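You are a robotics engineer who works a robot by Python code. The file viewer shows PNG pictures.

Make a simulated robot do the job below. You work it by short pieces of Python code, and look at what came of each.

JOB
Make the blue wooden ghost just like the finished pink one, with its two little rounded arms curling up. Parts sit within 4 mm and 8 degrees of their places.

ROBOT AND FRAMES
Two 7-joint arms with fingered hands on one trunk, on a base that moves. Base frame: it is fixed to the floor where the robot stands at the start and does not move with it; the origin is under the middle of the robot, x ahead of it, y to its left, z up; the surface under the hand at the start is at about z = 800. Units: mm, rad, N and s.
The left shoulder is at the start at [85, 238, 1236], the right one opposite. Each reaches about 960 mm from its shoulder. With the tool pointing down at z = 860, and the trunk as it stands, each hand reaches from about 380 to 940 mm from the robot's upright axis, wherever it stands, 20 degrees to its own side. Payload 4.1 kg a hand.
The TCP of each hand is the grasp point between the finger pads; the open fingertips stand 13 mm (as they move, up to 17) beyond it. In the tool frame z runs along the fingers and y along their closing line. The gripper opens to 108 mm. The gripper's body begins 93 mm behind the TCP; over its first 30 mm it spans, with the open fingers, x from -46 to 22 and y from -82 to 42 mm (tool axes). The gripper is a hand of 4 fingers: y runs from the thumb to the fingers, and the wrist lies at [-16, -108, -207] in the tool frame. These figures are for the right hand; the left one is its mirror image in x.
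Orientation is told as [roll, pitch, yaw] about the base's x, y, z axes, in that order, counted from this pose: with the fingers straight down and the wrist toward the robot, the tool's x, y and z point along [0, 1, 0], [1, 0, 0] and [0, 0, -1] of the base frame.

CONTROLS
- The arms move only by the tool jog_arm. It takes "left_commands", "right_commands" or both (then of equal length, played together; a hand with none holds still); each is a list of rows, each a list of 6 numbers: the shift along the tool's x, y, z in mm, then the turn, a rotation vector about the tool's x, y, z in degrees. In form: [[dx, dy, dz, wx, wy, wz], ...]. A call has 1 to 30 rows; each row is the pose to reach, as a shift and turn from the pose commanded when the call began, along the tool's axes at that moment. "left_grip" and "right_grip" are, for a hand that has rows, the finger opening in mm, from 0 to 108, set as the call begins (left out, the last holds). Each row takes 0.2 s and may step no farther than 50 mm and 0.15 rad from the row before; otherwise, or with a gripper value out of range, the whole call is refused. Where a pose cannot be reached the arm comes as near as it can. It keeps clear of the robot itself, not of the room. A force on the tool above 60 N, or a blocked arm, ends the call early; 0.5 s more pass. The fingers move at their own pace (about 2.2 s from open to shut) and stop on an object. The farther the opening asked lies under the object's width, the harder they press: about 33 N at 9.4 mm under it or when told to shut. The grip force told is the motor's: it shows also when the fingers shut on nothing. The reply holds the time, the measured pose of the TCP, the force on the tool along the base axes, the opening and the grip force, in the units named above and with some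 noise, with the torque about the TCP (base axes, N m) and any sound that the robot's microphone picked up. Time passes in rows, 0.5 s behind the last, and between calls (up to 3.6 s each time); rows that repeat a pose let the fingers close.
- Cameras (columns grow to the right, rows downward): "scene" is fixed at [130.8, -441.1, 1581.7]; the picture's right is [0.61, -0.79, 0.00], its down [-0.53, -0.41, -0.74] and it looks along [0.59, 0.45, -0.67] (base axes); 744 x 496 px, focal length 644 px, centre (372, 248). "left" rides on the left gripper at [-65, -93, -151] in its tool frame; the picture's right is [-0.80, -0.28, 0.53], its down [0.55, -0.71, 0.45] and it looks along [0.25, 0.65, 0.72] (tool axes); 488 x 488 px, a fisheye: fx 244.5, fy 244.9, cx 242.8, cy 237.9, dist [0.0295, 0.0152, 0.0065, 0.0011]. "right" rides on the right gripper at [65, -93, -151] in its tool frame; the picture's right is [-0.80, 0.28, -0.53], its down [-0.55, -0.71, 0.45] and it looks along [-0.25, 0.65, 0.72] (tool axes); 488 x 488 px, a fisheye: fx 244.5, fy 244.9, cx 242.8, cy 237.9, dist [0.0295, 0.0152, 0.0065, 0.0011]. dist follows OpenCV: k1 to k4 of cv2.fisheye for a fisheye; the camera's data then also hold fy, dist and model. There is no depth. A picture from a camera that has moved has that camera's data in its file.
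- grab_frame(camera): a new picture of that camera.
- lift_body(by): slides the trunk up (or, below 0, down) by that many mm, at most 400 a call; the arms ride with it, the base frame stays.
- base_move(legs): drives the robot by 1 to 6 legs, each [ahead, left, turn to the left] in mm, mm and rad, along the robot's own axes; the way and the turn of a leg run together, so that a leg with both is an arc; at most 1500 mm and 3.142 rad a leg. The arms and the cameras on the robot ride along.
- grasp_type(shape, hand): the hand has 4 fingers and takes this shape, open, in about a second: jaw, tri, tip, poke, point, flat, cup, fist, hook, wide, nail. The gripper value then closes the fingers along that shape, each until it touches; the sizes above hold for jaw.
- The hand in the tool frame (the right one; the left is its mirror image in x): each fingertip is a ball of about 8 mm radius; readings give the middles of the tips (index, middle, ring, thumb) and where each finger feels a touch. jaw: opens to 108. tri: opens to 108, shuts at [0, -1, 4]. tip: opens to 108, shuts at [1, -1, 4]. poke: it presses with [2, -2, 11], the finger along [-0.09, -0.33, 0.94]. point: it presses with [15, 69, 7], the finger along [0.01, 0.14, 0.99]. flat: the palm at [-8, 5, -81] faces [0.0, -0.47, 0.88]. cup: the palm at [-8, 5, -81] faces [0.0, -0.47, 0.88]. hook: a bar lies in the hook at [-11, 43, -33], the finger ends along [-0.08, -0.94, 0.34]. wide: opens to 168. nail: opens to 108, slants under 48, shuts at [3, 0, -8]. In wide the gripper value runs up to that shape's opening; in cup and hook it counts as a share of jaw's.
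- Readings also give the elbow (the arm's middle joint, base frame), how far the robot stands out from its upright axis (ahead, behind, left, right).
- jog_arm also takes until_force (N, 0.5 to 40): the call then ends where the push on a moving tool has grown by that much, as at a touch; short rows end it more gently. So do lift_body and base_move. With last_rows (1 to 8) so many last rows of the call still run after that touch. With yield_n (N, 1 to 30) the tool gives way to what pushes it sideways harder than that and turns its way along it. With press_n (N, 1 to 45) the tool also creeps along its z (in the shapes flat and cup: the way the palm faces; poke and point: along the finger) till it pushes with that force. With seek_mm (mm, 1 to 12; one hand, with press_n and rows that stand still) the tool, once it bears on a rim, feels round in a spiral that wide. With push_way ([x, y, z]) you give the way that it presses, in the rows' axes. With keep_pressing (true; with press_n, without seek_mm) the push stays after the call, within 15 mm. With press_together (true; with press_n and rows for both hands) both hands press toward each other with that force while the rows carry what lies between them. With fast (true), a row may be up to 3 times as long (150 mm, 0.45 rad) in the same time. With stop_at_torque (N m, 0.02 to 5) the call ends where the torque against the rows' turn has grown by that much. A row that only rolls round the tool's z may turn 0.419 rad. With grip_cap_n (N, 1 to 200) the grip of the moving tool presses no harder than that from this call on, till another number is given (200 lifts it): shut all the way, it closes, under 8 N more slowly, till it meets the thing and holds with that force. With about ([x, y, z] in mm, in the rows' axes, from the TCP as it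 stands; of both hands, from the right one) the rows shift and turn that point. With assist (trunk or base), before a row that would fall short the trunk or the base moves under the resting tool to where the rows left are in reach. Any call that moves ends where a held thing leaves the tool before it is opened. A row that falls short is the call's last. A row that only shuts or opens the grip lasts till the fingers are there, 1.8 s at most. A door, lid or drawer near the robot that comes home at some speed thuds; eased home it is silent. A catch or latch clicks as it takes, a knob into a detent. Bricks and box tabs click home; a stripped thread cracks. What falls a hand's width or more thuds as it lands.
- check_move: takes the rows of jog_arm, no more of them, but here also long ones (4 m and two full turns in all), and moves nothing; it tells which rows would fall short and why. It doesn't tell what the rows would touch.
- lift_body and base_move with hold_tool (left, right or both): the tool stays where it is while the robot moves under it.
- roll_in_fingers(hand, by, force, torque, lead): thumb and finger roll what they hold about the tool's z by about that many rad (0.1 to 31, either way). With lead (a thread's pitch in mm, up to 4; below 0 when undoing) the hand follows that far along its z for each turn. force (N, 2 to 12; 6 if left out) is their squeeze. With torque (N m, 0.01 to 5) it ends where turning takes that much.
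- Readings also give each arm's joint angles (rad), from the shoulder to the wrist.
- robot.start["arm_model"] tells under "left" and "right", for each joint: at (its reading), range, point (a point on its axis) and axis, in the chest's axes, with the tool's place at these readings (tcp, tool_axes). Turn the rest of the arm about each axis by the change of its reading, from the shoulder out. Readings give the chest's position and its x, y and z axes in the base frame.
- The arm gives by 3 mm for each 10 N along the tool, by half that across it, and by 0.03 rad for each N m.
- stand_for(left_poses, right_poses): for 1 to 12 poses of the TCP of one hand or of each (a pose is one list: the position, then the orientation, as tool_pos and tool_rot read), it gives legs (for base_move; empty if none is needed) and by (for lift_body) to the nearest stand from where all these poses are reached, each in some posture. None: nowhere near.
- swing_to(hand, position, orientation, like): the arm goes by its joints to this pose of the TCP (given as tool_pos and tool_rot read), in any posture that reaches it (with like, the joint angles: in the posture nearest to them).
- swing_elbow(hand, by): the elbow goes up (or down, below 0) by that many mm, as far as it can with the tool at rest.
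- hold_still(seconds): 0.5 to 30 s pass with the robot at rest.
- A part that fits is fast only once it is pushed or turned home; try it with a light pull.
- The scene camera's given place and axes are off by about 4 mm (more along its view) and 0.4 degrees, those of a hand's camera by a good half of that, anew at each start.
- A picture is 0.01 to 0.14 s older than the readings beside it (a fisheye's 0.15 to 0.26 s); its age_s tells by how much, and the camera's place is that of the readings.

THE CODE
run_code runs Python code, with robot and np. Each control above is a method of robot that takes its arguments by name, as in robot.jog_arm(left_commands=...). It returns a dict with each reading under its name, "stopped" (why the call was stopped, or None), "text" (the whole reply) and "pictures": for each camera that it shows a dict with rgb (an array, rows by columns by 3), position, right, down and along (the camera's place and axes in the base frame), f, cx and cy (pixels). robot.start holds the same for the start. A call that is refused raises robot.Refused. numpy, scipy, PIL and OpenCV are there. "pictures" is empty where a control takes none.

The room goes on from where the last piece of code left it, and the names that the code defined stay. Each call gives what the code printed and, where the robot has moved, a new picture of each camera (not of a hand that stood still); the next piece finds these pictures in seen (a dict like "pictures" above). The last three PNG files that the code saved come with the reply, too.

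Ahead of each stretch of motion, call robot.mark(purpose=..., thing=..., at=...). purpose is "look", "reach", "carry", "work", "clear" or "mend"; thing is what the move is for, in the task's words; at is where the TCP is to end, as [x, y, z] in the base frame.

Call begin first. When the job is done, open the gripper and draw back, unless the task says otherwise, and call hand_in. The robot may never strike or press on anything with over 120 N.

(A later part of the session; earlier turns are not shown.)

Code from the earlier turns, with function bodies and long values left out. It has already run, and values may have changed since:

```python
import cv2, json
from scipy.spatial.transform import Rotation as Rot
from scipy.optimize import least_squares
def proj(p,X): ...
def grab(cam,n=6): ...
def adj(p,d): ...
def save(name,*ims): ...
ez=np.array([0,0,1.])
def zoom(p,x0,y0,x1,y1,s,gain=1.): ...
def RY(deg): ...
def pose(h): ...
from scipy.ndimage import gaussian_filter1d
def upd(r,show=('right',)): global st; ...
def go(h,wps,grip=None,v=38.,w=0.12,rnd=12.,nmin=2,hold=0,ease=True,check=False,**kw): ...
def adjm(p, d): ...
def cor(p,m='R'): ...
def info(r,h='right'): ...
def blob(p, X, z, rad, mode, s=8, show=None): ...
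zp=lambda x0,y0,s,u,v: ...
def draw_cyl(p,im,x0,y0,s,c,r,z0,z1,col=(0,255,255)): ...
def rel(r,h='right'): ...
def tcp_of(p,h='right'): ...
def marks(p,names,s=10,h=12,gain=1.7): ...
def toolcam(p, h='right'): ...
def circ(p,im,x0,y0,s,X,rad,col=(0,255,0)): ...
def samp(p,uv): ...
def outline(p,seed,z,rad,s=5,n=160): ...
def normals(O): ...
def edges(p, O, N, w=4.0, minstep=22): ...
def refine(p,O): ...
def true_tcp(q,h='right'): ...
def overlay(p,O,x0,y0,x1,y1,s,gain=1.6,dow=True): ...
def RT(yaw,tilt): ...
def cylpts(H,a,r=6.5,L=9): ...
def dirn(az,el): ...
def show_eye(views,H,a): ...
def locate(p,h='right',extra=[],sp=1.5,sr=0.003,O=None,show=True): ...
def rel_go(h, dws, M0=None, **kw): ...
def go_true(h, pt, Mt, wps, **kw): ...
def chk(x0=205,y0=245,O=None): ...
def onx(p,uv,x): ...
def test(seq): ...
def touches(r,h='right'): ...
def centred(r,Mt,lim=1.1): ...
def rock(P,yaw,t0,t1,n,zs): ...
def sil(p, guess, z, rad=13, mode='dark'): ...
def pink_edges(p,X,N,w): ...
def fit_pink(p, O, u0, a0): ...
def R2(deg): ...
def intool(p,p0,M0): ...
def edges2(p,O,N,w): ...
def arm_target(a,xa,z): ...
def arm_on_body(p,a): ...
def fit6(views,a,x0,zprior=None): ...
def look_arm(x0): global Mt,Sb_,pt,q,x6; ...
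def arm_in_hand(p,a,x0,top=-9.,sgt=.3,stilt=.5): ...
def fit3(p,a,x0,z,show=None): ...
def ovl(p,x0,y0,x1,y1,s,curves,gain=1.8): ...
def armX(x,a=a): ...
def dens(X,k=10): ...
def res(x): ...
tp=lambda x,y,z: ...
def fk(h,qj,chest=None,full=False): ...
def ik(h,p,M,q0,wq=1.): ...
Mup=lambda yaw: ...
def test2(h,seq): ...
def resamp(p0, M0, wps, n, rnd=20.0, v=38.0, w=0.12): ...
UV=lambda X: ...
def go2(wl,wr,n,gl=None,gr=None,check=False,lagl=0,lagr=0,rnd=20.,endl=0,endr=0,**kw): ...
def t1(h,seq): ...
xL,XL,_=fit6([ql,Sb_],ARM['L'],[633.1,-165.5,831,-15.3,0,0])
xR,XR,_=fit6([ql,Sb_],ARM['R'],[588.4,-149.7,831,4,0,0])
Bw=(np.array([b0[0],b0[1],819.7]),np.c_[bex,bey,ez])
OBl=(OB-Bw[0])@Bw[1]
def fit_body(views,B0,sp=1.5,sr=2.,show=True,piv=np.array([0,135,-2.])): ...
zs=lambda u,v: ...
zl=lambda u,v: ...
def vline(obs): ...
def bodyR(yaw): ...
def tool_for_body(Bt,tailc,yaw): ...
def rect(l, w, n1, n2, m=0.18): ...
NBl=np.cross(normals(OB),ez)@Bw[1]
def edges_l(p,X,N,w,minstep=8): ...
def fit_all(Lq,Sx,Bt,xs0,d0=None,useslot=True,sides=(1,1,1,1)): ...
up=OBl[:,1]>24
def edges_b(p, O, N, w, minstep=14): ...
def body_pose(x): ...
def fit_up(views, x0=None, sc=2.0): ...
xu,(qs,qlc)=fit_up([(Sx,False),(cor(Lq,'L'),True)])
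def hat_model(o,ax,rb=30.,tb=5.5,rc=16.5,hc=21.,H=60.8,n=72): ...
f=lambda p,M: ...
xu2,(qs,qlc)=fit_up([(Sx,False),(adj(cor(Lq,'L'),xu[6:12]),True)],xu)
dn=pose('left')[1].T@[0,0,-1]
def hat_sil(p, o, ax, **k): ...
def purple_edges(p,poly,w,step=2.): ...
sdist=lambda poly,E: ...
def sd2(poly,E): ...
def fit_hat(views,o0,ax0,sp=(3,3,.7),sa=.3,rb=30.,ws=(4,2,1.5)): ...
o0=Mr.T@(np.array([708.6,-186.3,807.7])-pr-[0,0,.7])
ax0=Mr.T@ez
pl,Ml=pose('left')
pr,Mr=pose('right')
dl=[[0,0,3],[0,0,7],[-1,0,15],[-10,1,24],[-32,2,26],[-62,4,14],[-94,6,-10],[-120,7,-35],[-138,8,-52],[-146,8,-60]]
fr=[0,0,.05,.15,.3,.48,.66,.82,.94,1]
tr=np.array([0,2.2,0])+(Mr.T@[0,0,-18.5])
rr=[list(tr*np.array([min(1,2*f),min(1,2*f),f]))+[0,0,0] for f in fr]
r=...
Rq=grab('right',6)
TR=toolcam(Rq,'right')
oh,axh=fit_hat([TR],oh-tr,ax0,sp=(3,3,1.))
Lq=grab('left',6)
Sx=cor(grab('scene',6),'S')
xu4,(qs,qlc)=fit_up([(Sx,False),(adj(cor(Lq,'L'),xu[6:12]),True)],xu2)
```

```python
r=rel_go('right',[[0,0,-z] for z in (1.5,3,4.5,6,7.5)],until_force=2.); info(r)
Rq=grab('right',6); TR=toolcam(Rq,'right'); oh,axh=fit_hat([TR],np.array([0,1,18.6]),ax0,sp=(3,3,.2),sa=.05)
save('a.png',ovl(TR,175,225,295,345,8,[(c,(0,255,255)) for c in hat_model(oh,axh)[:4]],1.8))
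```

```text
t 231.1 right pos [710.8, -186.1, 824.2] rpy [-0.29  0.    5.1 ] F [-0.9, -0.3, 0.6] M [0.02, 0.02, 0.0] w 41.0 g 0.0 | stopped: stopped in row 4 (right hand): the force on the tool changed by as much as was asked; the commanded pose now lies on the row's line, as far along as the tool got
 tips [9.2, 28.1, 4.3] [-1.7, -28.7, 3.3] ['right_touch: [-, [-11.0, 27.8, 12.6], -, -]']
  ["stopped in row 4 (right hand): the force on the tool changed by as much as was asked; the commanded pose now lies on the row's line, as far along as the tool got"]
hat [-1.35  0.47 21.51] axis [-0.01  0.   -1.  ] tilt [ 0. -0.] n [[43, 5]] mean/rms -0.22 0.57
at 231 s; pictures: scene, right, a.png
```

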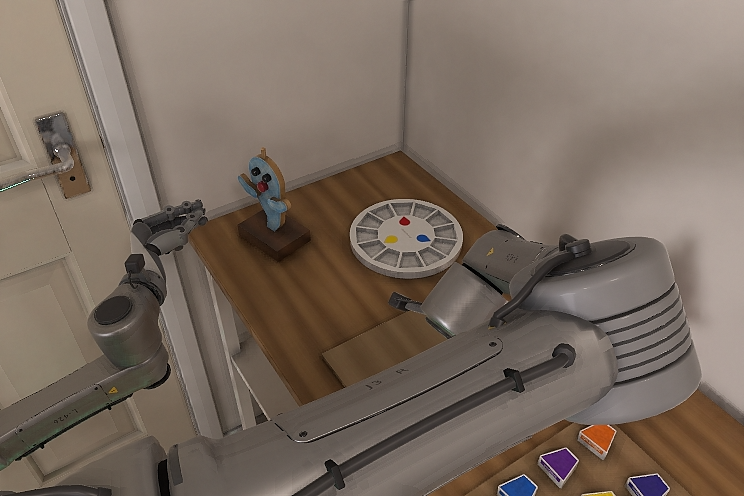

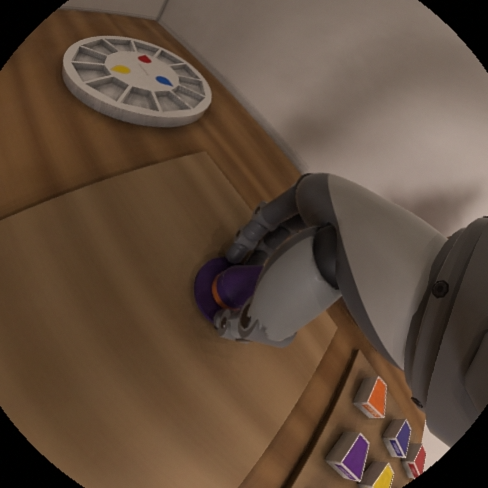

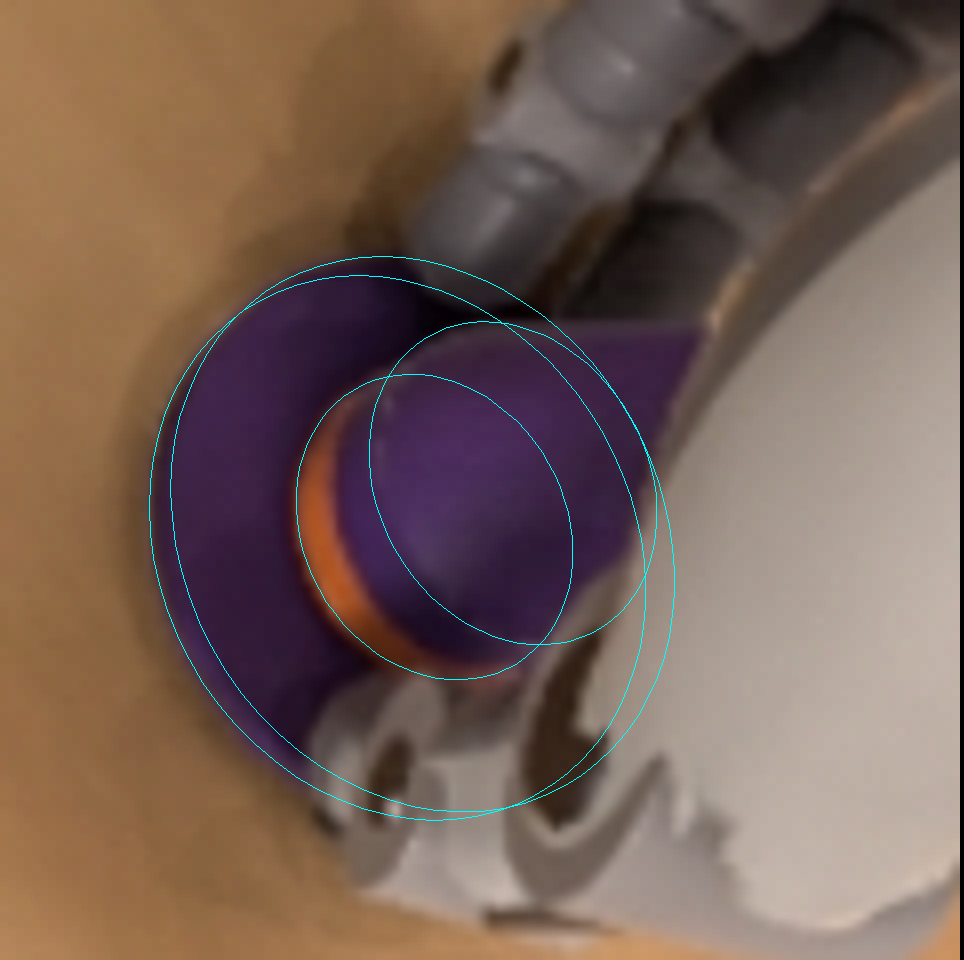

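```python
r=upd(robot.jog_arm(right_commands=[[-.5,0,-.5,0,0,0]]*3,right_grip=18,grip_cap_n=9)); info(r); print(r['right_fingertips'])
Rq=grab('right',6); TR=toolcam(Rq,'right')
im=ovl(TR,175,225,295,345,8,[(c,(0,255,255)) for c in hat_model(np.array([0,.5,19.]),ax0)[:4]],1.8)
for s_,c in zip(hat_sil(TR,np.array([0,.5,19.]),ax0),((255,0,0),(0,255,0))):
    for e in purple_edges(TR,s_,3): cv2.circle(im,tuple(int(v) for v in (e-[175,225]+.5)*8),2,c,-1)
save('a.png',im)
```

```text
t 232.6 right pos [709.6, -187.4, 825.2] rpy [-0.29  0.    5.1 ] F [0.7, 0.4, 0.7] M [-0.02, 0.01, 0.02] w 25.6 g 6.2 | stopped: None
 tips [9.9, 19.4, 3.6] [-0.2, -19.7, 2.7] ['right_touch: [[8.4, 15.4, 4.9], [-5.9, 13.7, 3.0], -, [0.8, -13.9, 3.2]]']
  []
[[9.9, 19.4, 3.6], [-9.9, 20.4, 2.9], [-27.5, -7.2, -68.2], [-0.2, -19.7, 2.7]]
at 233 s; pictures: scene, right, a.png
```

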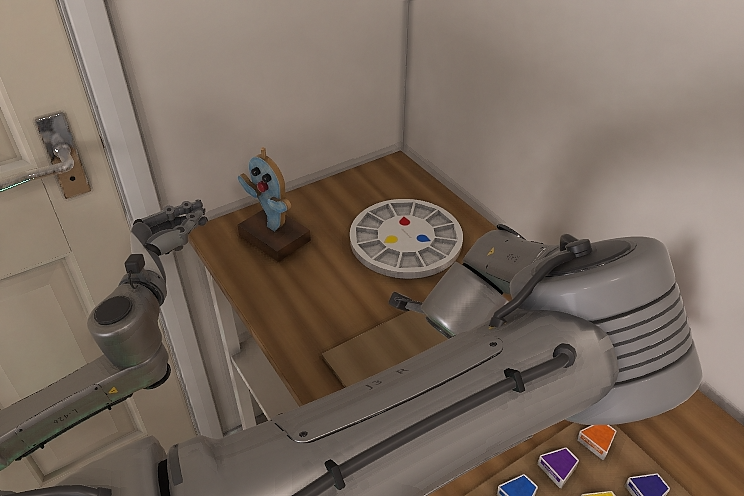

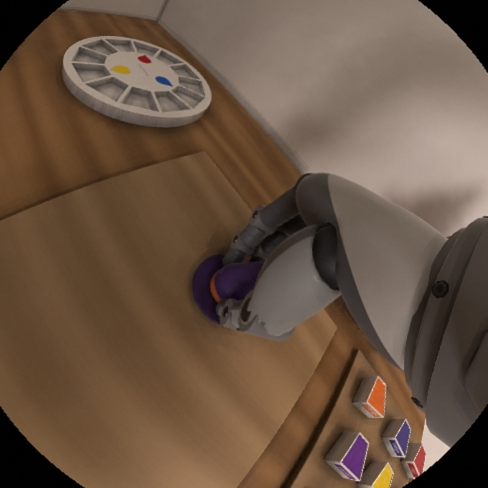

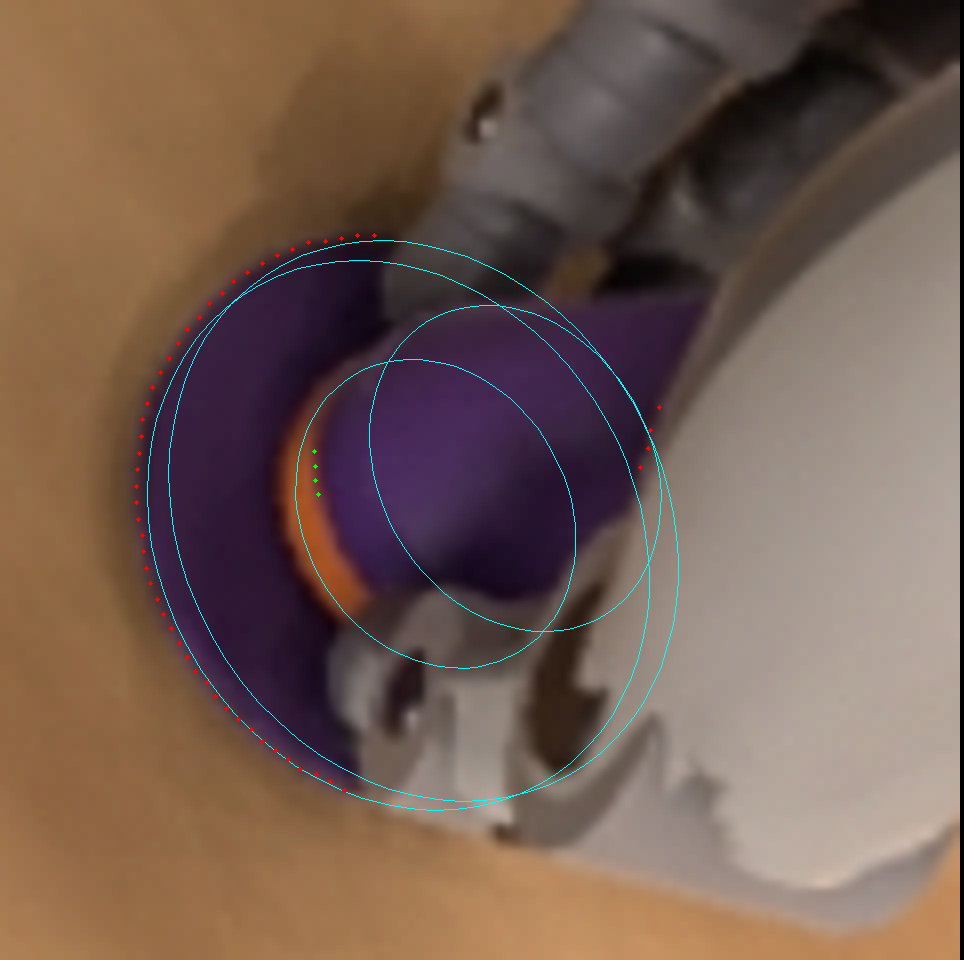

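```python
def brim_pts(p,o,ax,w=3):
    E=purple_edges(p,hat_sil(p,o,ax)[0],w); return E[E[:,0]<proj(p,o[None])[0,0]-4]
def hat_in_hand(T,o0,ax):
    o=o0.copy()
    for w in (4,2):
        E=brim_pts(T,o,ax,w); s=least_squares(lambda x:np.r_[sd2(hat_sil(T,x,ax)[0],E)/.3,(x[2]-o0[2])/.5],o+1e-3,loss='soft_l1'); o=s.x
    print('hat in hand',o,len(E),(np.std(s.fun[:-1])*.3).round(2)); return o
oh=hat_in_hand(TR,np.array([0,.5,19.]),ax0); TRg=TR
dtop=np.array([738.8,250.9,999.3]); Mh2=RY(15); hv=dtop+[0,0,20]-Mh2@oh
pr,Mr=pose('right'); w=[(pr+[0,0,45],Mr),(np.array([715,-60,960.]),RY(8)),(np.array([730,150,1048.]),RY(13)),(hv+[0,-20,8],Mh2),(hv,Mh2)]
go('right',w,check=True,v=32,rnd=18)
robot.mark(purpose='carry',thing='hat onto the top dowel of the blue ghost',at=list(hv-[0,0,39]))
r=go('right',w,v=32,rnd=18,grip=10,grip_cap_n=9); info(r); print(r['right_joint angles'],r['right_elbow'])
Rq=grab('right',8); TR=toolcam(Rq,'right'); oh=hat_in_hand(TR,oh,ax0)
Lq=grab('left',8); Sx=cor(grab('scene',8),'S')
save('a.png',zoom(Rq,150,220,300,380,5,1.7),zoom(Lq,260,210,420,370,5,1.7),zoom(Sx,220,90,310,220,6,1.4))
```

```text
hat in hand [ 1.22  0.84 19.4 ] 49 0.16
19 every row is in reach
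right fingertips at the last pose, as now bent (base frame): [[755.0, 265.0, 1034.0], [760.0, 245.0, 1035.0], [738.0, 222.0, 1106.0], [719.0, 244.0, 1035.0]]
t 237.6 right pos [737.6, 250.0, 1039.5] rpy [ 0.06  0.   15.01] F [-0.9, -0.4, -0.9] M [-0.01, 0.01, 0.02] w 23.3 g 5.8 | stopped: None
 tips [9.4, 19.6, 4.9] [-1.3, -20.9, 3.0] ['right_touch: [[9.0, 14.0, 4.8], [-6.5, 13.7, 4.2], -, [0.3, -15.1, 3.6]]']
  []
[1.806, -0.04, -1.628, 0.466, -1.546, 0.955, -2.438] [433.4, -56.0, 1288.1]
hat in hand [ 0.5  -0.11 19.5 ] 27 0.42
at 238 s; pictures: scene, right
```

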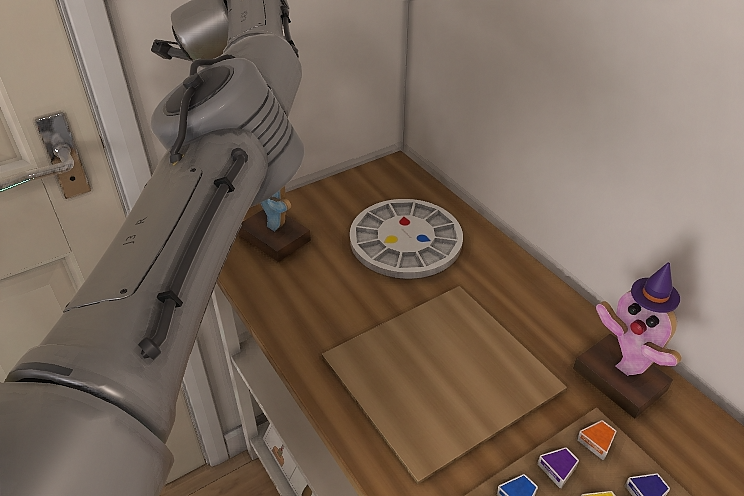

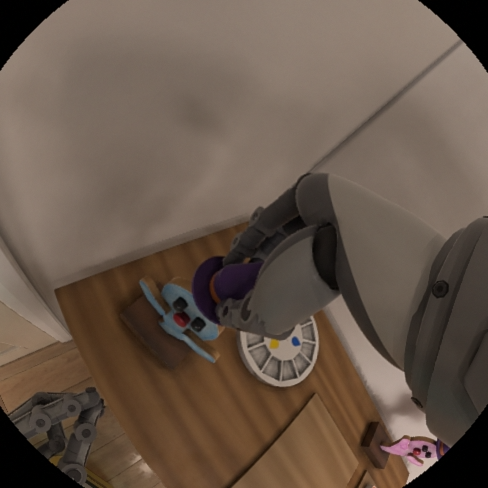

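```python
save('b.png',zoom(Rq,115,235,275,375,6,1.7),zoom(Lq,260,220,420,360,6,1.7))
```

```text
at 238 s; pictures: b.png
```

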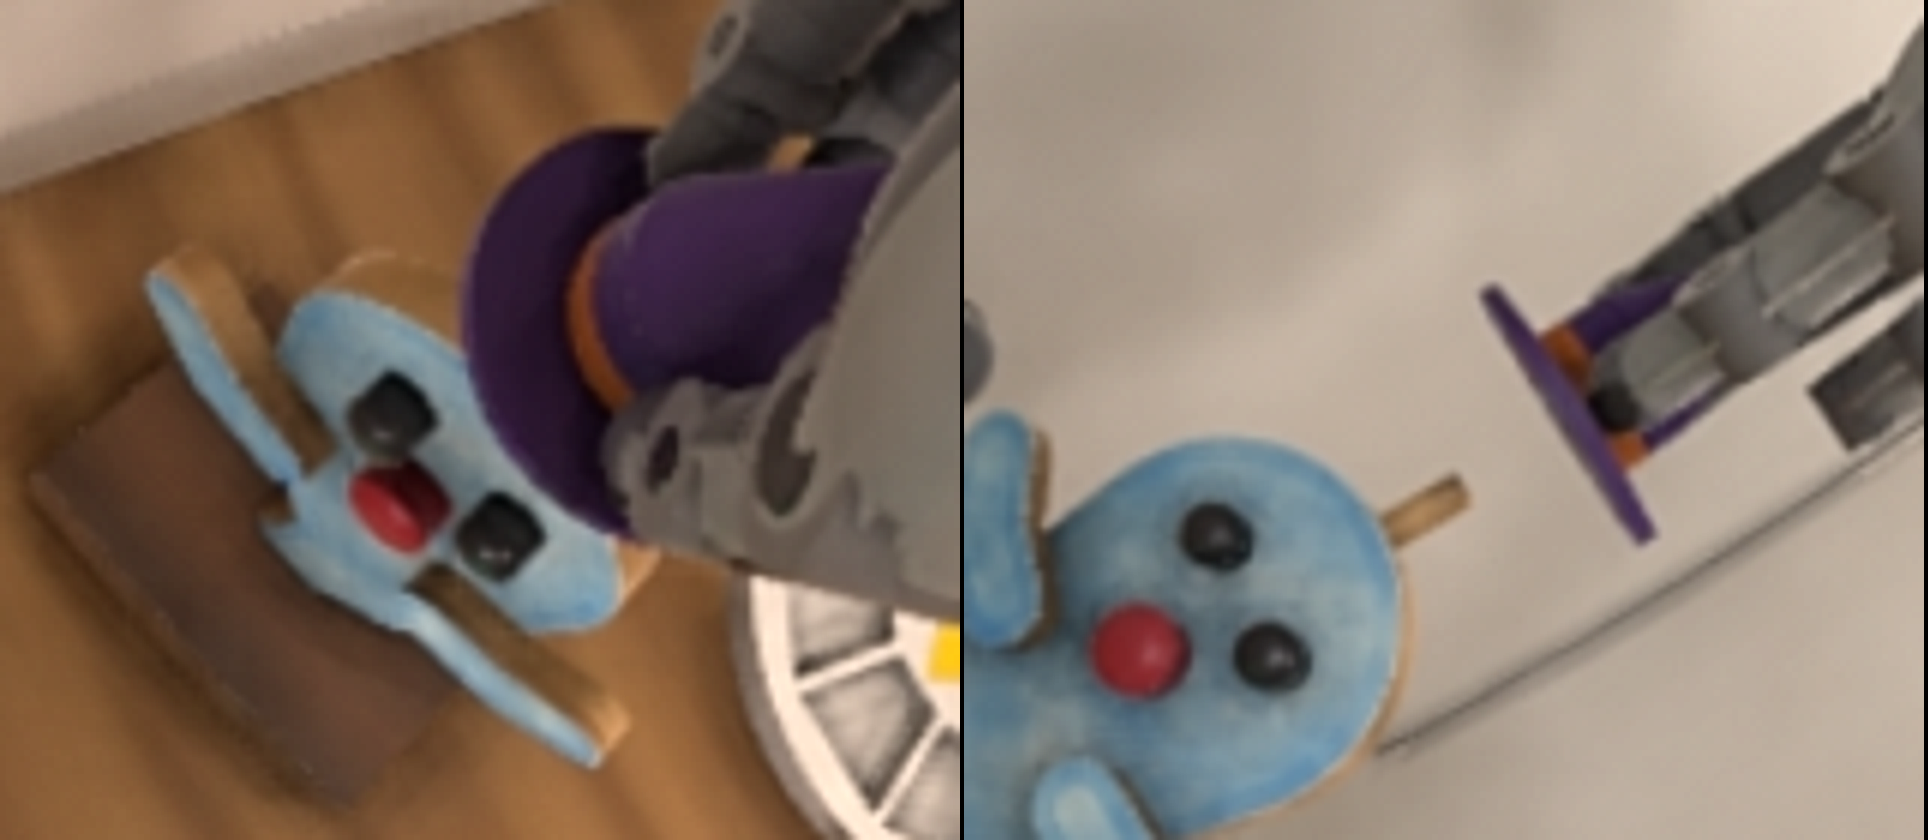

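```python
def purple_edges(p,poly,w,step=2.):
    Y=np.vstack([poly,poly[:1]]); s=np.r_[0,np.cumsum(np.linalg.norm(np.diff(Y,axis=0),axis=1))]; t=np.arange(0,s[-1],step)
    uv=np.stack([np.interp(t,s,Y[:,i]) for i in range(2)],1); tn=np.roll(uv,-1,0)-np.roll(uv,1,0); tn/=np.linalg.norm(tn,axis=1)[:,None]; n=np.c_[tn[:,1],-tn[:,0]]
    if ((uv-uv.mean(0))*n).sum()<0: n=-n
    k=np.arange(-w-2.,w+2.01,.25); c=samp(p,uv[:,None]+k[None,:,None]*n[:,None]); f=c[...,1]
    g=gaussian_filter1d(f,2.5,axis=1,order=1); g[:,:8]=0; g[:,-8:]=0; j=np.clip(np.argmax(g,1),8,len(k)-9); i=np.arange(len(uv))
    a_,b_,c_=g[i,j-1],g[i,j],g[i,j+1]; off=np.clip((a_-c_)/(2*(a_-2*b_+c_)-1e-9),-.5,.5); ci,co=c[i,j-6],c[i,j+7]
    ok=(ci[:,2]>1.2*ci[:,1])&(ci[:,0]>ci[:,1])&(co[:,1]-ci[:,1]>18)&(co[:,0]<1.7*co[:,1])&(j>8)&(j<len(k)-9)
    return (uv+(k[j]+off*.25)[:,None]*n)[ok]
# arm outlines in body coordinates
AL=(XL-Bw[0])@Bw[1]; AR=(XR-Bw[0])@Bw[1]
Sb0=None
def fit_top(Lq,Rq,xb,o0,dl=None,dr=None,tb=4.,Sx=None):
    ql0,qr0=cor(Lq,'L'),cor(Rq,'R'); x=np.zeros(25); x[:6]=xb[:6]; x[18:21]=o0; x[23]=30; x[24]=tb
    if dl is not None: x[6:12]=dl
    if dr is not None: x[12:18]=dr
    dl0=x[6:12].copy()
    def U(x):
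        o,R=body_pose(x[:6]); ax=np.array([np.radians(x[21]),np.radians(x[22]),1.]); return adj(ql0,x[6:12]),adj(qr0,x[12:18]),OBl@R.T+o,NBl@R.T,x[18:21],ax,dict(rb=x[23],tb=x[24])
    for w in (5,3,2,1.5):
        ql,qr,Xb,Nb,o,ax,k=U(x); E=[edges_b(p,Xb,Nb,w) for p in(ql,qr)]
        El=purple_edges(ql,hat_sil(ql,o,ax,**k)[0],w,1.); Er=purple_edges(qr,hat_sil(qr,o,ax,**k)[0],w); Er=Er[Er[:,0]<216]
        def res(x):
            ql,qr,Xb,Nb,o,ax,k=U(x)
            r=[((proj(p,Xb)-e)*n).sum(1)[ok&up]/.3 for p,(e,n,ok) in zip((ql,qr),E)]+[sd2(hat_sil(ql,o,ax,**k)[0],El)/.3,sd2(hat_sil(qr,o,ax,**k)[0],Er)/.3]
            return np.concatenate(r+[(x[:3]-xb[:3])/.3,(x[3:6]-xb[3:6])/[.3,.6,.3],(x[6:9]-dl0[:3])/1.5,(x[9:12]-dl0[3:])/.005,x[12:15]/3,x[15:18]/.005,x[21:23]/1.5,[(x[23]-30)/.2,(x[24]-tb)/.5]])
        s=least_squares(res,x+1e-4,loss='soft_l1',x_scale=[1]*6+[1,1,1,.005,.005,.005]*2+[1]*7); x=s.x
    ql,qr,Xb,Nb,o,ax,k=U(x); ob_,R=body_pose(x[:6]); dt=ob_+R@[.5,191,-6]; ptr,Mtr=true_tcp(qr,'right')
    print('n',[int((e[2]&up).sum()) for e in E],len(El),len(Er),'rms',(np.std(s.fun[:-22])*.3).round(2),'body',x[:6],'\ncamL',x[6:9],'camR',x[12:15],np.degrees(x[15:18]),'\nhat',o,'tilt',x[21:23],'r,t',x[23:25],'hat-dowel top',o-dt,'hat in tool',Mtr.T@(o-ptr))
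    dw=np.array([[0.5+4*np.cos(t),191,-6+4*np.sin(t)] for t in np.linspace(0,6.28,24)])@R.T+ob_
    cv=[(Xb,(255,255,0)),(dw,(0,255,0))]+[(c,(0,255,255)) for c in hat_model(o,ax,**k)[:2]]
    save('b.png',ovl(qr,125,235,275,375,6,cv,1.7),ovl(ql,270,235,400,360,7,cv,1.7))
    return x,ptr,Mtr,o-dt
xh,ptr,Mtr,dh=fit_top(Lq,Rq,xu4,np.array([738.8,250.9,1022.]),dl=xu[6:12]+xu4[6:12])
```

```text
n [114, 80] 71 45 rms 0.23 body [-0.04  0.67 -0.1   0.41  0.39 -0.48] 
camL [-1.12 -1.46  1.87] camR [-0.36  0.47  1.24] [0.02 0.07 0.01] 
hat [ 737.23  252.02 1022.8 ] tilt [-0.86  1.03] r,t [30.08  3.73] hat-dowel top [-2.56  1.08 23.51] hat in tool [ 0.64 -0.25 18.63]
at 238 s; pictures: b.png
```

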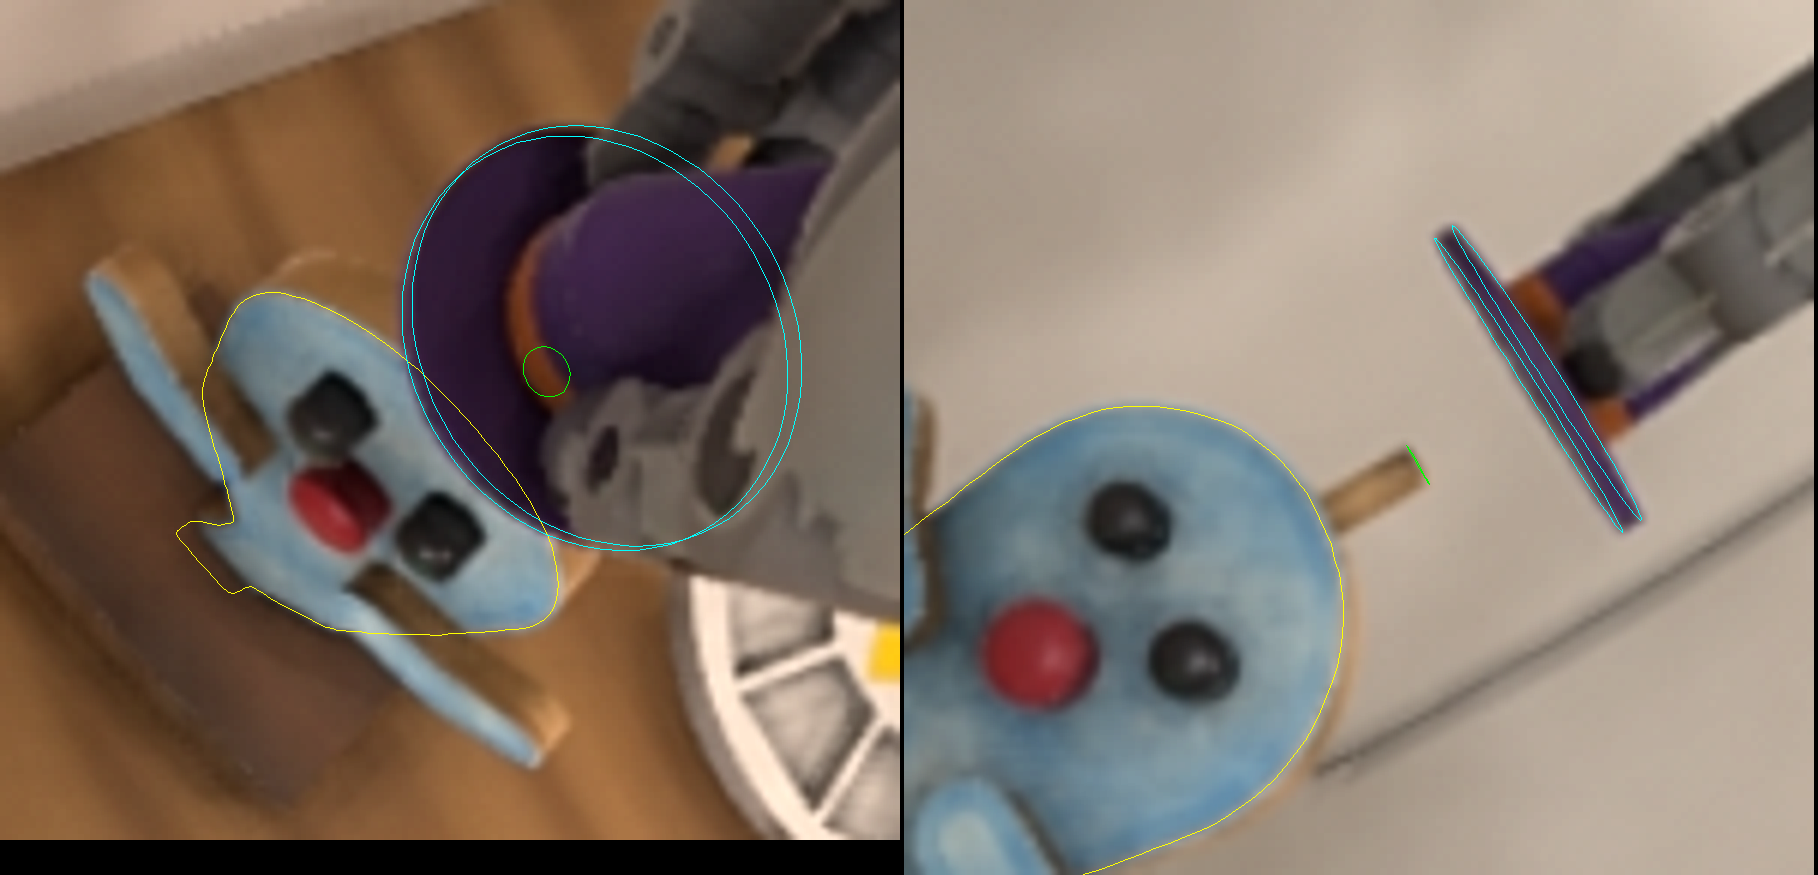

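```python
ohT=Mtr.T@(xh[18:21]-ptr); dt=xh[18:21]-dh
axw=np.array([np.radians(xh[21]),np.radians(xh[22]),1.]); Mc=Rot.from_rotvec(np.cross(axw,ez)).as_matrix()@Mtr
r=go_true('right',ptr,Mtr,[(dt+[0,0,13]-Mc@ohT,Mc),(dt+[0,0,3.5]-Mc@ohT,Mc)],v=8,rnd=3); info(r)
Rq=grab('right',8); Lq=grab('left',8)
xh,ptr,Mtr,dh=fit_top(Lq,Rq,xu4,dt+[0,0,3.5],dl=xh[6:12],dr=xh[12:18],tb=3.8)
```

```text
t 239.1 right pos [740.0, 247.6, 1018.1] rpy [ 0.92  0.69 15.07] F [-0.6, -0.3, 0.1] M [-0.04, -0.01, -0.01] w 23.3 g 6.5 | stopped: None
 tips [9.4, 19.6, 4.9] [-1.3, -20.9, 3.0] ['right_touch: [[8.4, 13.4, 5.1], [-6.2, 13.8, 4.8], -, [0.4, -14.2, 3.9]]']
  []
n [115, 77] 77 38 rms 0.24 body [ 0.    0.68 -0.14  0.39  0.3  -0.48] 
camL [-1.12 -1.77  1.67] camR [0.44 0.42 1.39] [ 0.07 -0.02 -0.02] 
hat [ 740.31  249.95 1003.11] tilt [-0.02  0.32] r,t [30.19  3.33] hat-dowel top [ 0.76 -1.08  3.86] hat in tool [ 0.59 -0.31 18.38]
at 239 s; pictures: scene, right, b.png
```

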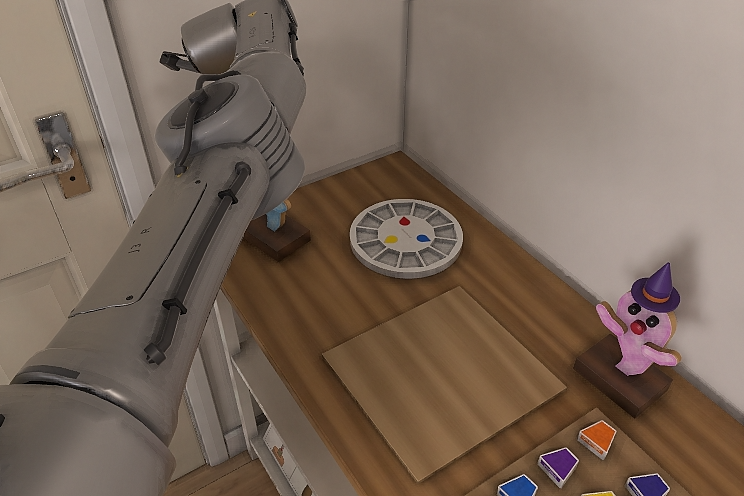

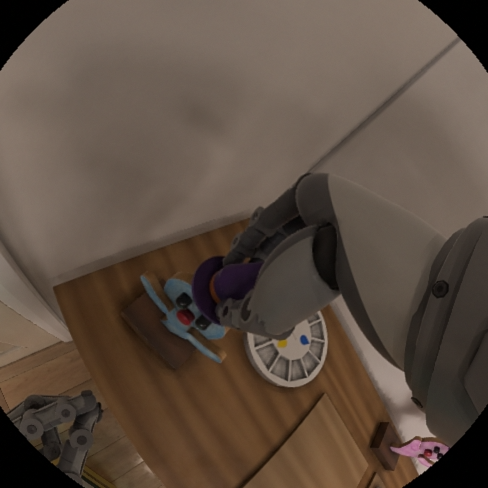

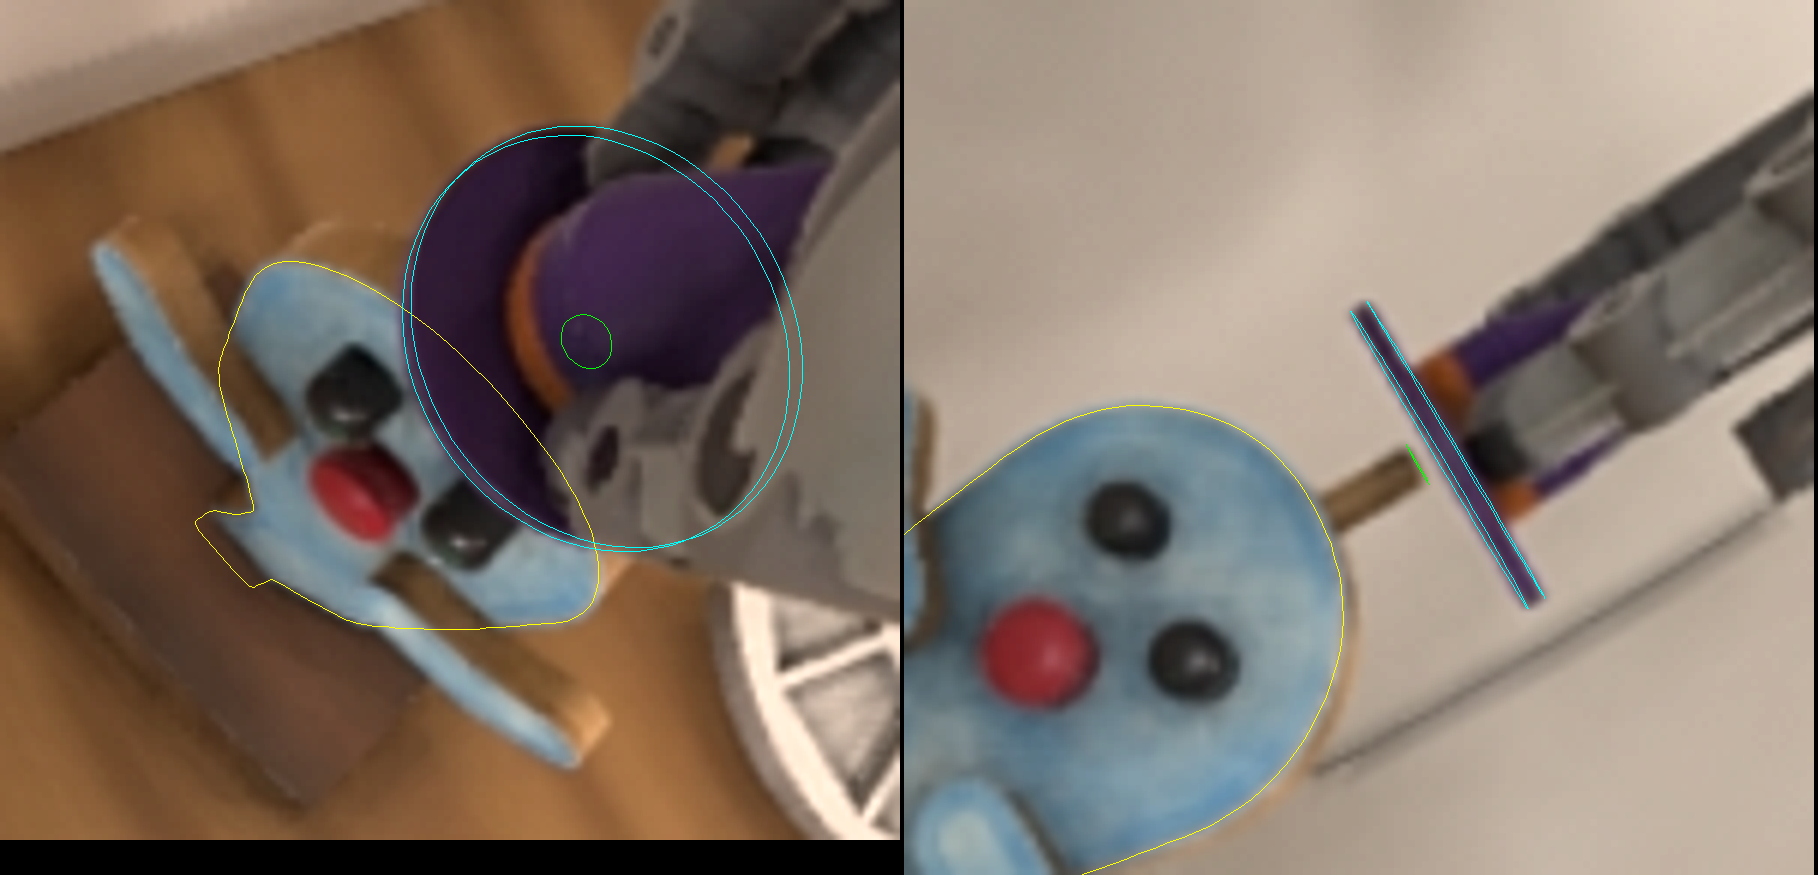

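```python
dd=[[-.4,.5,-1.2],[-.6,.8,-3]]+[[-.6,.8,-z] for z in (5,7.5,10.5,14,17.5,20.5,23,25,27)]
r=rel_go('right',dd,until_force=3); info(r)
Rq=grab('right',6); Lq=grab('left',6)
xh2,ptr,Mtr,dh=fit_top(Lq,Rq,xu4,xh[18:21]+[-.6,.8,pose('right')[0][2]-1018.1],dl=xh[6:12],dr=xh[12:18],tb=3.6)
```

```text
t 241.8 right pos [741.8, 249.9, 996.7] rpy [ 0.92  0.69 15.07] F [-0.1, 0.1, 1.0] M [-0.01, -0.06, 0.03] w 23.4 g 7.6 | stopped: stopped in row 11 (right hand): the force on the tool changed by as much as was asked; the commanded pose now lies on the row's line, as far along as the tool got
 tips [9.4, 18.6, 4.1] [-1.3, -20.9, 3.0] ['right_touch: [[8.1, 14.4, 3.5], [-4.9, 12.8, 4.9], -, [0.2, -14.9, 2.8]]']
  ["stopped in row 11 (right hand): the force on the tool changed by as much as was asked; the commanded pose now lies on the row's line, as far along as the tool got"]
n [101, 72] 51 30 rms 0.24 body [-0.    0.69 -0.16  0.32  0.07 -0.66] 
camL [-0.58 -2.19  1.72] camR [-1.21  0.27  2.38] [ 0.18 -0.19 -0.03] 
hat [740.52 251.37 980.96] tilt [0.09 1.58] r,t [29.76  3.66] hat-dowel top [  1.68   0.14 -18.28] hat in tool [ 0.37  1.18 19.07]
at 242 s; pictures: scene, right, b.png
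```

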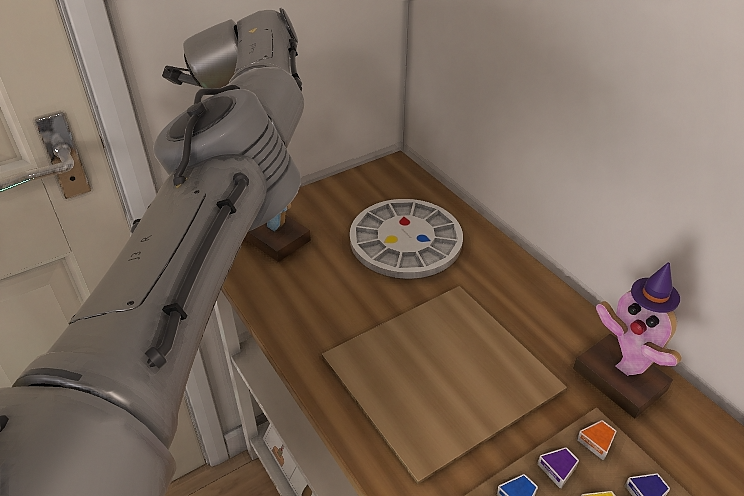

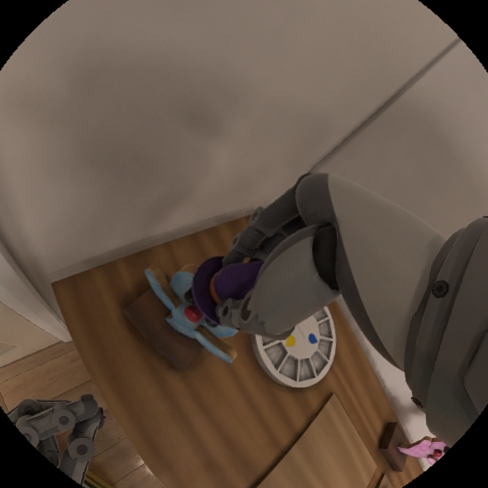

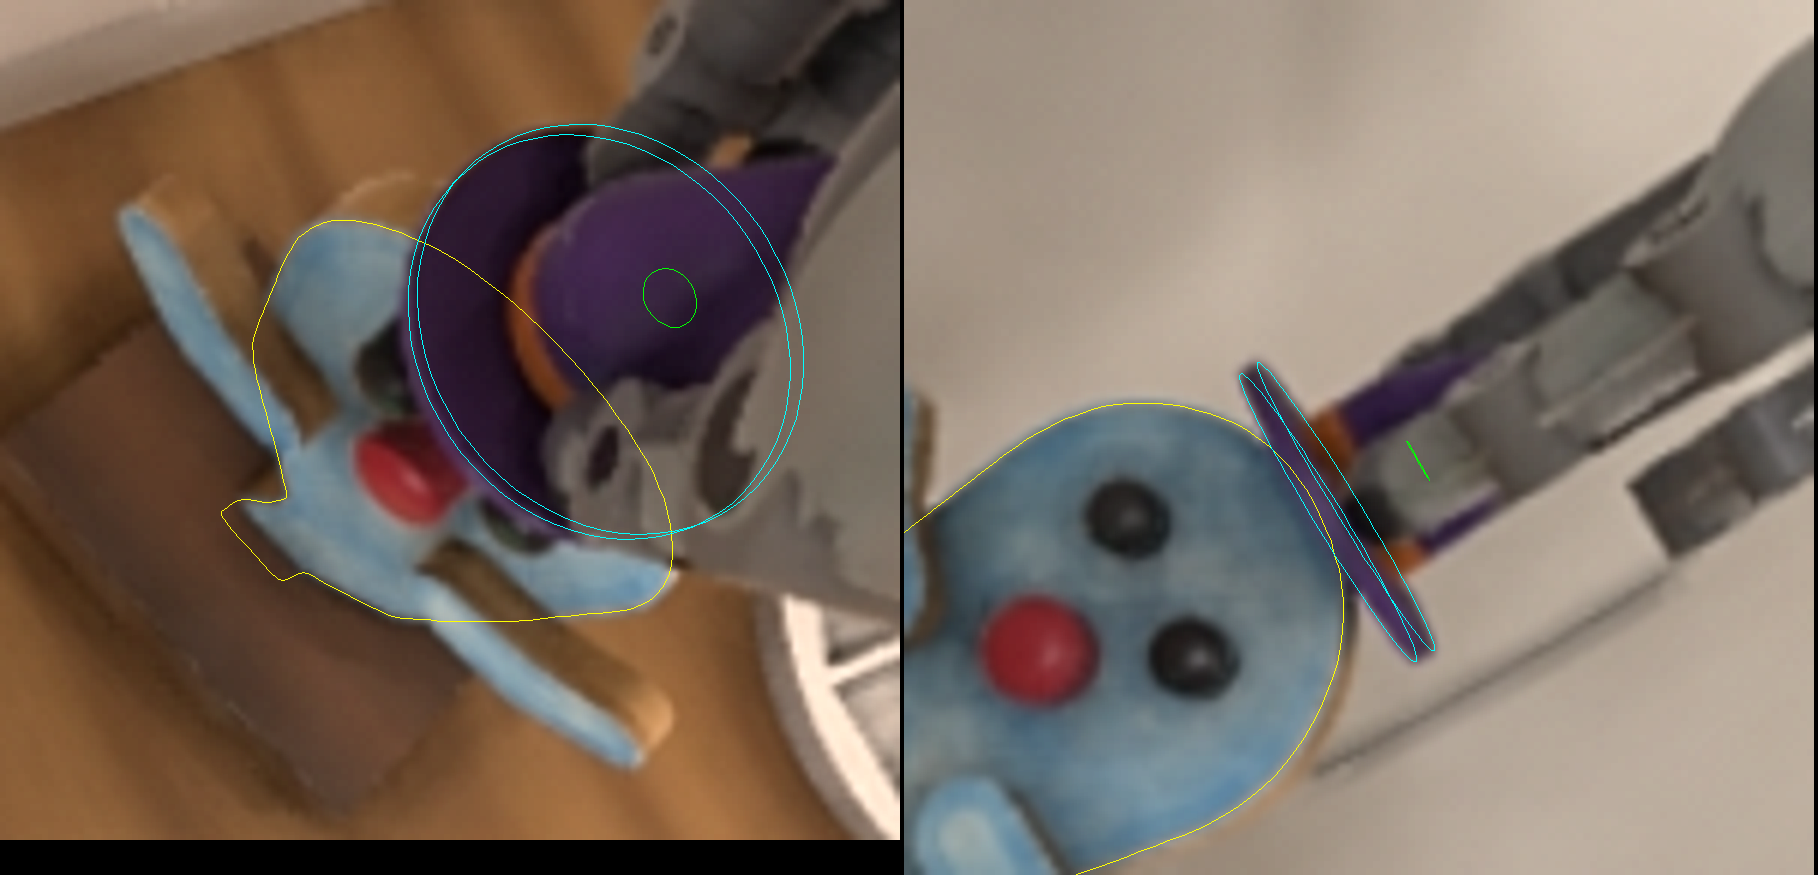

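```python
robot.mark(purpose='work',thing='hat home on its dowel',at=list(pose('right')[0]-[0,0,1]))
r=upd(robot.jog_arm(right_commands=[[0]*6]*5,press_n=12)); info(r); print(r.get('right_mean force'))
Rq=grab('right',6); Lq=grab('left',6)
xh3,ptr,Mtr,dh=fit_top(Lq,Rq,xu4,xh2[18:21],dl=xh[6:12],dr=xh[12:18],tb=3.6)
```

```text
t 243.2 right pos [740.3, 248.5, 996.7] rpy [ 1.03  0.34 14.95] F [0.0, -0.5, 11.2] M [0.01, -0.03, -0.01] w 24.3 g 9.4 | stopped: None
 tips [10.2, 18.9, 3.9] [-1.3, -20.9, 3.0] ['right_touch: [[6.8, 17.0, 7.2], [-10.1, 13.9, 7.1], -, [1.9, -16.3, 5.2]]']
  []
[0.38, -0.02, 9.53]
n [101, 70] 56 29 rms 0.23 body [-0.    0.68 -0.16  0.45 -0.13 -0.46] 
camL [-0.64 -2.12  2.03] camR [-1.26  0.88  0.59] [ 0.07 -0.12 -0.08] 
hat [739.88 251.09 981.06] tilt [-0.54  0.59] r,t [29.77  3.56] hat-dowel top [  1.61   0.26 -18.18] hat in tool [ 0.93  0.99 18.01]
at 243 s; pictures: scene, b.png
```

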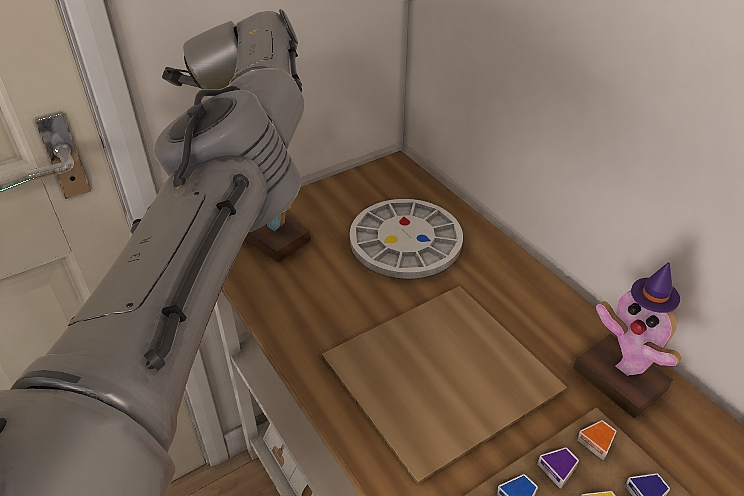

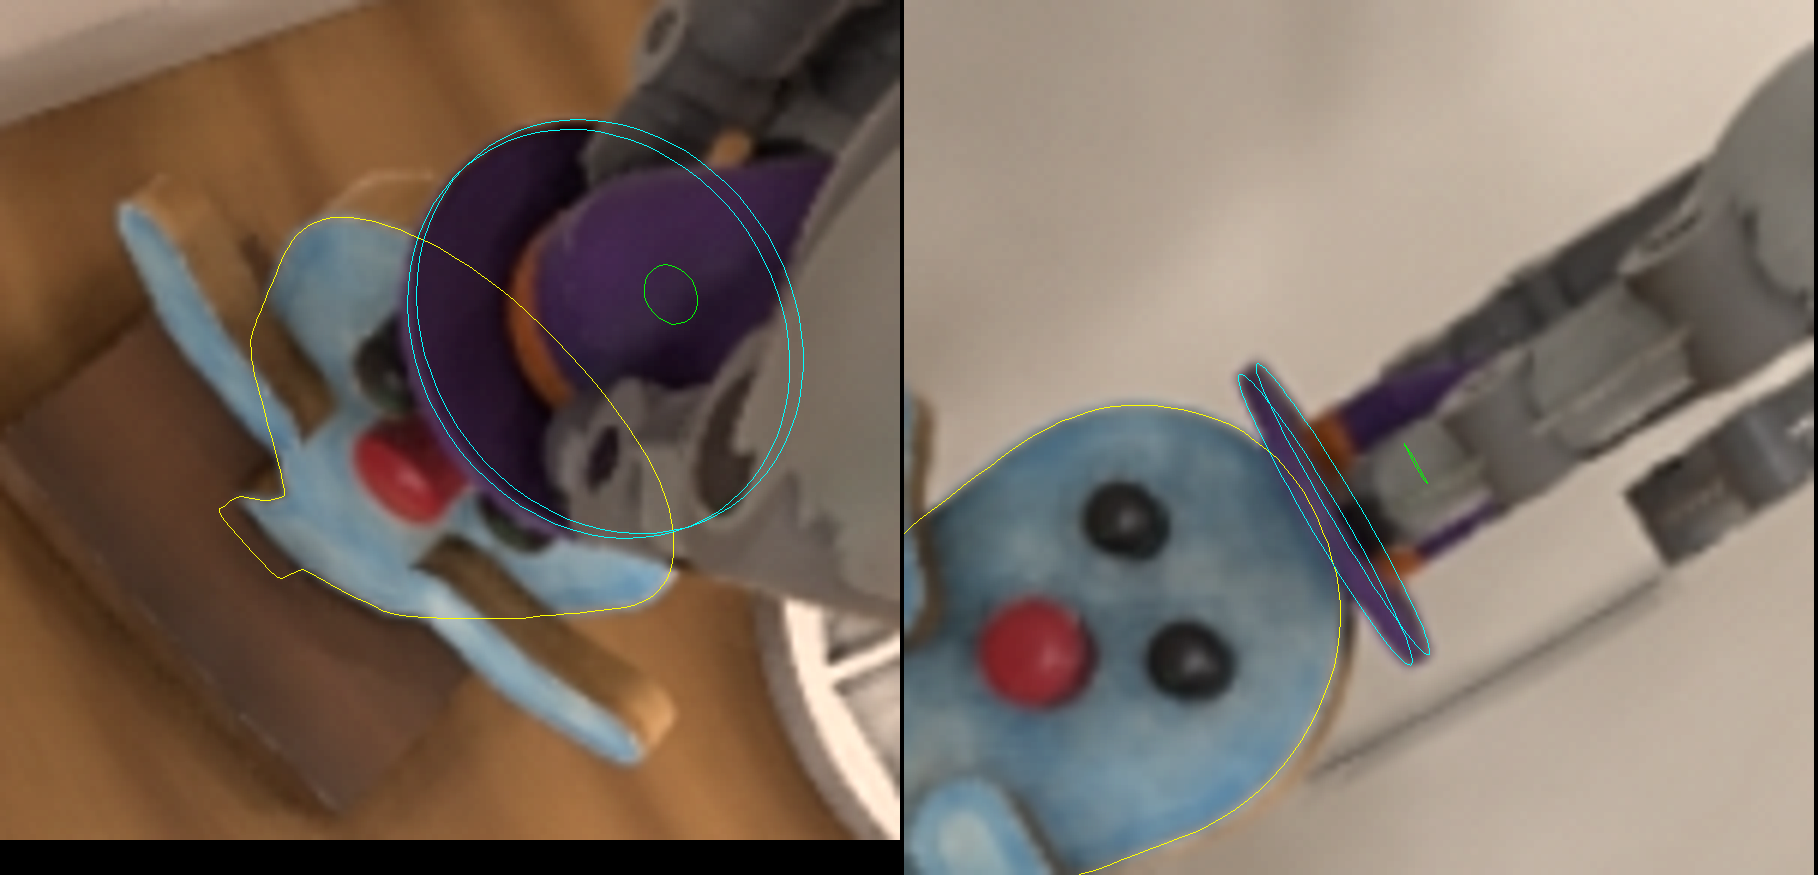

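```python
r=upd(robot.jog_arm(right_commands=[[0,0,-4,0,0,0],[0,0,-5.5,0,0,0],[0,0,-5.5,0,0,0]],right_grip=33)); info(r)
r=upd(robot.jog_arm(right_commands=[[0]*6]*6,press_n=16)); info(r); print(r.get('right_mean force'))
Rq=grab('right',6); Lq=grab('left',6)
xh3,ptr,Mtr,dh=fit_top(Lq,Rq,xu4,xh2[18:21],dl=xh[6:12],dr=xh[12:18],tb=3.6)
```

```text
t 244.6 right pos [740.8, 246.3, 995.5] rpy [ 1.03  0.57 15.07] F [-0.5, 0.5, -0.5] M [-0.01, 0.0, 0.01] w 34.9 g 0.0 | stopped: None
 tips [10.7, 24.3, 3.8] [-2.1, -26.1, 3.0] []
  []
t 246.3 right pos [740.8, 248.1, 996.1] rpy [ 0.92  0.11 15.01] F [0.5, -0.3, 16.2] M [0.01, -0.15, -0.01] w 33.4 g 0.1 | stopped: None
 tips [9.7, 22.6, 4.0] [-1.6, -25.0, 3.0] ['right_touch: [[8.0, 25.0, 13.2], [-13.8, 20.7, 11.9], -, [-1.8, -25.9, 11.7]]']
  []
[0.66, 0.2, 14.42]
n [101, 61] 64 27 rms 0.23 body [ 0.06  0.68 -0.2   0.4   0.18 -0.7 ] 
camL [-2.5  -2.11  2.72] camR [-2.01  0.57  3.29] [ 0.24 -0.15  0.12] 
hat [740.81 251.19 981.12] tilt [1.9  0.38] r,t [29.73  3.45] hat-dowel top [  1.57   0.21 -18.08] hat in tool [ 1.36  2.19 18.7 ]
at 246 s; pictures: scene, right, b.png
```

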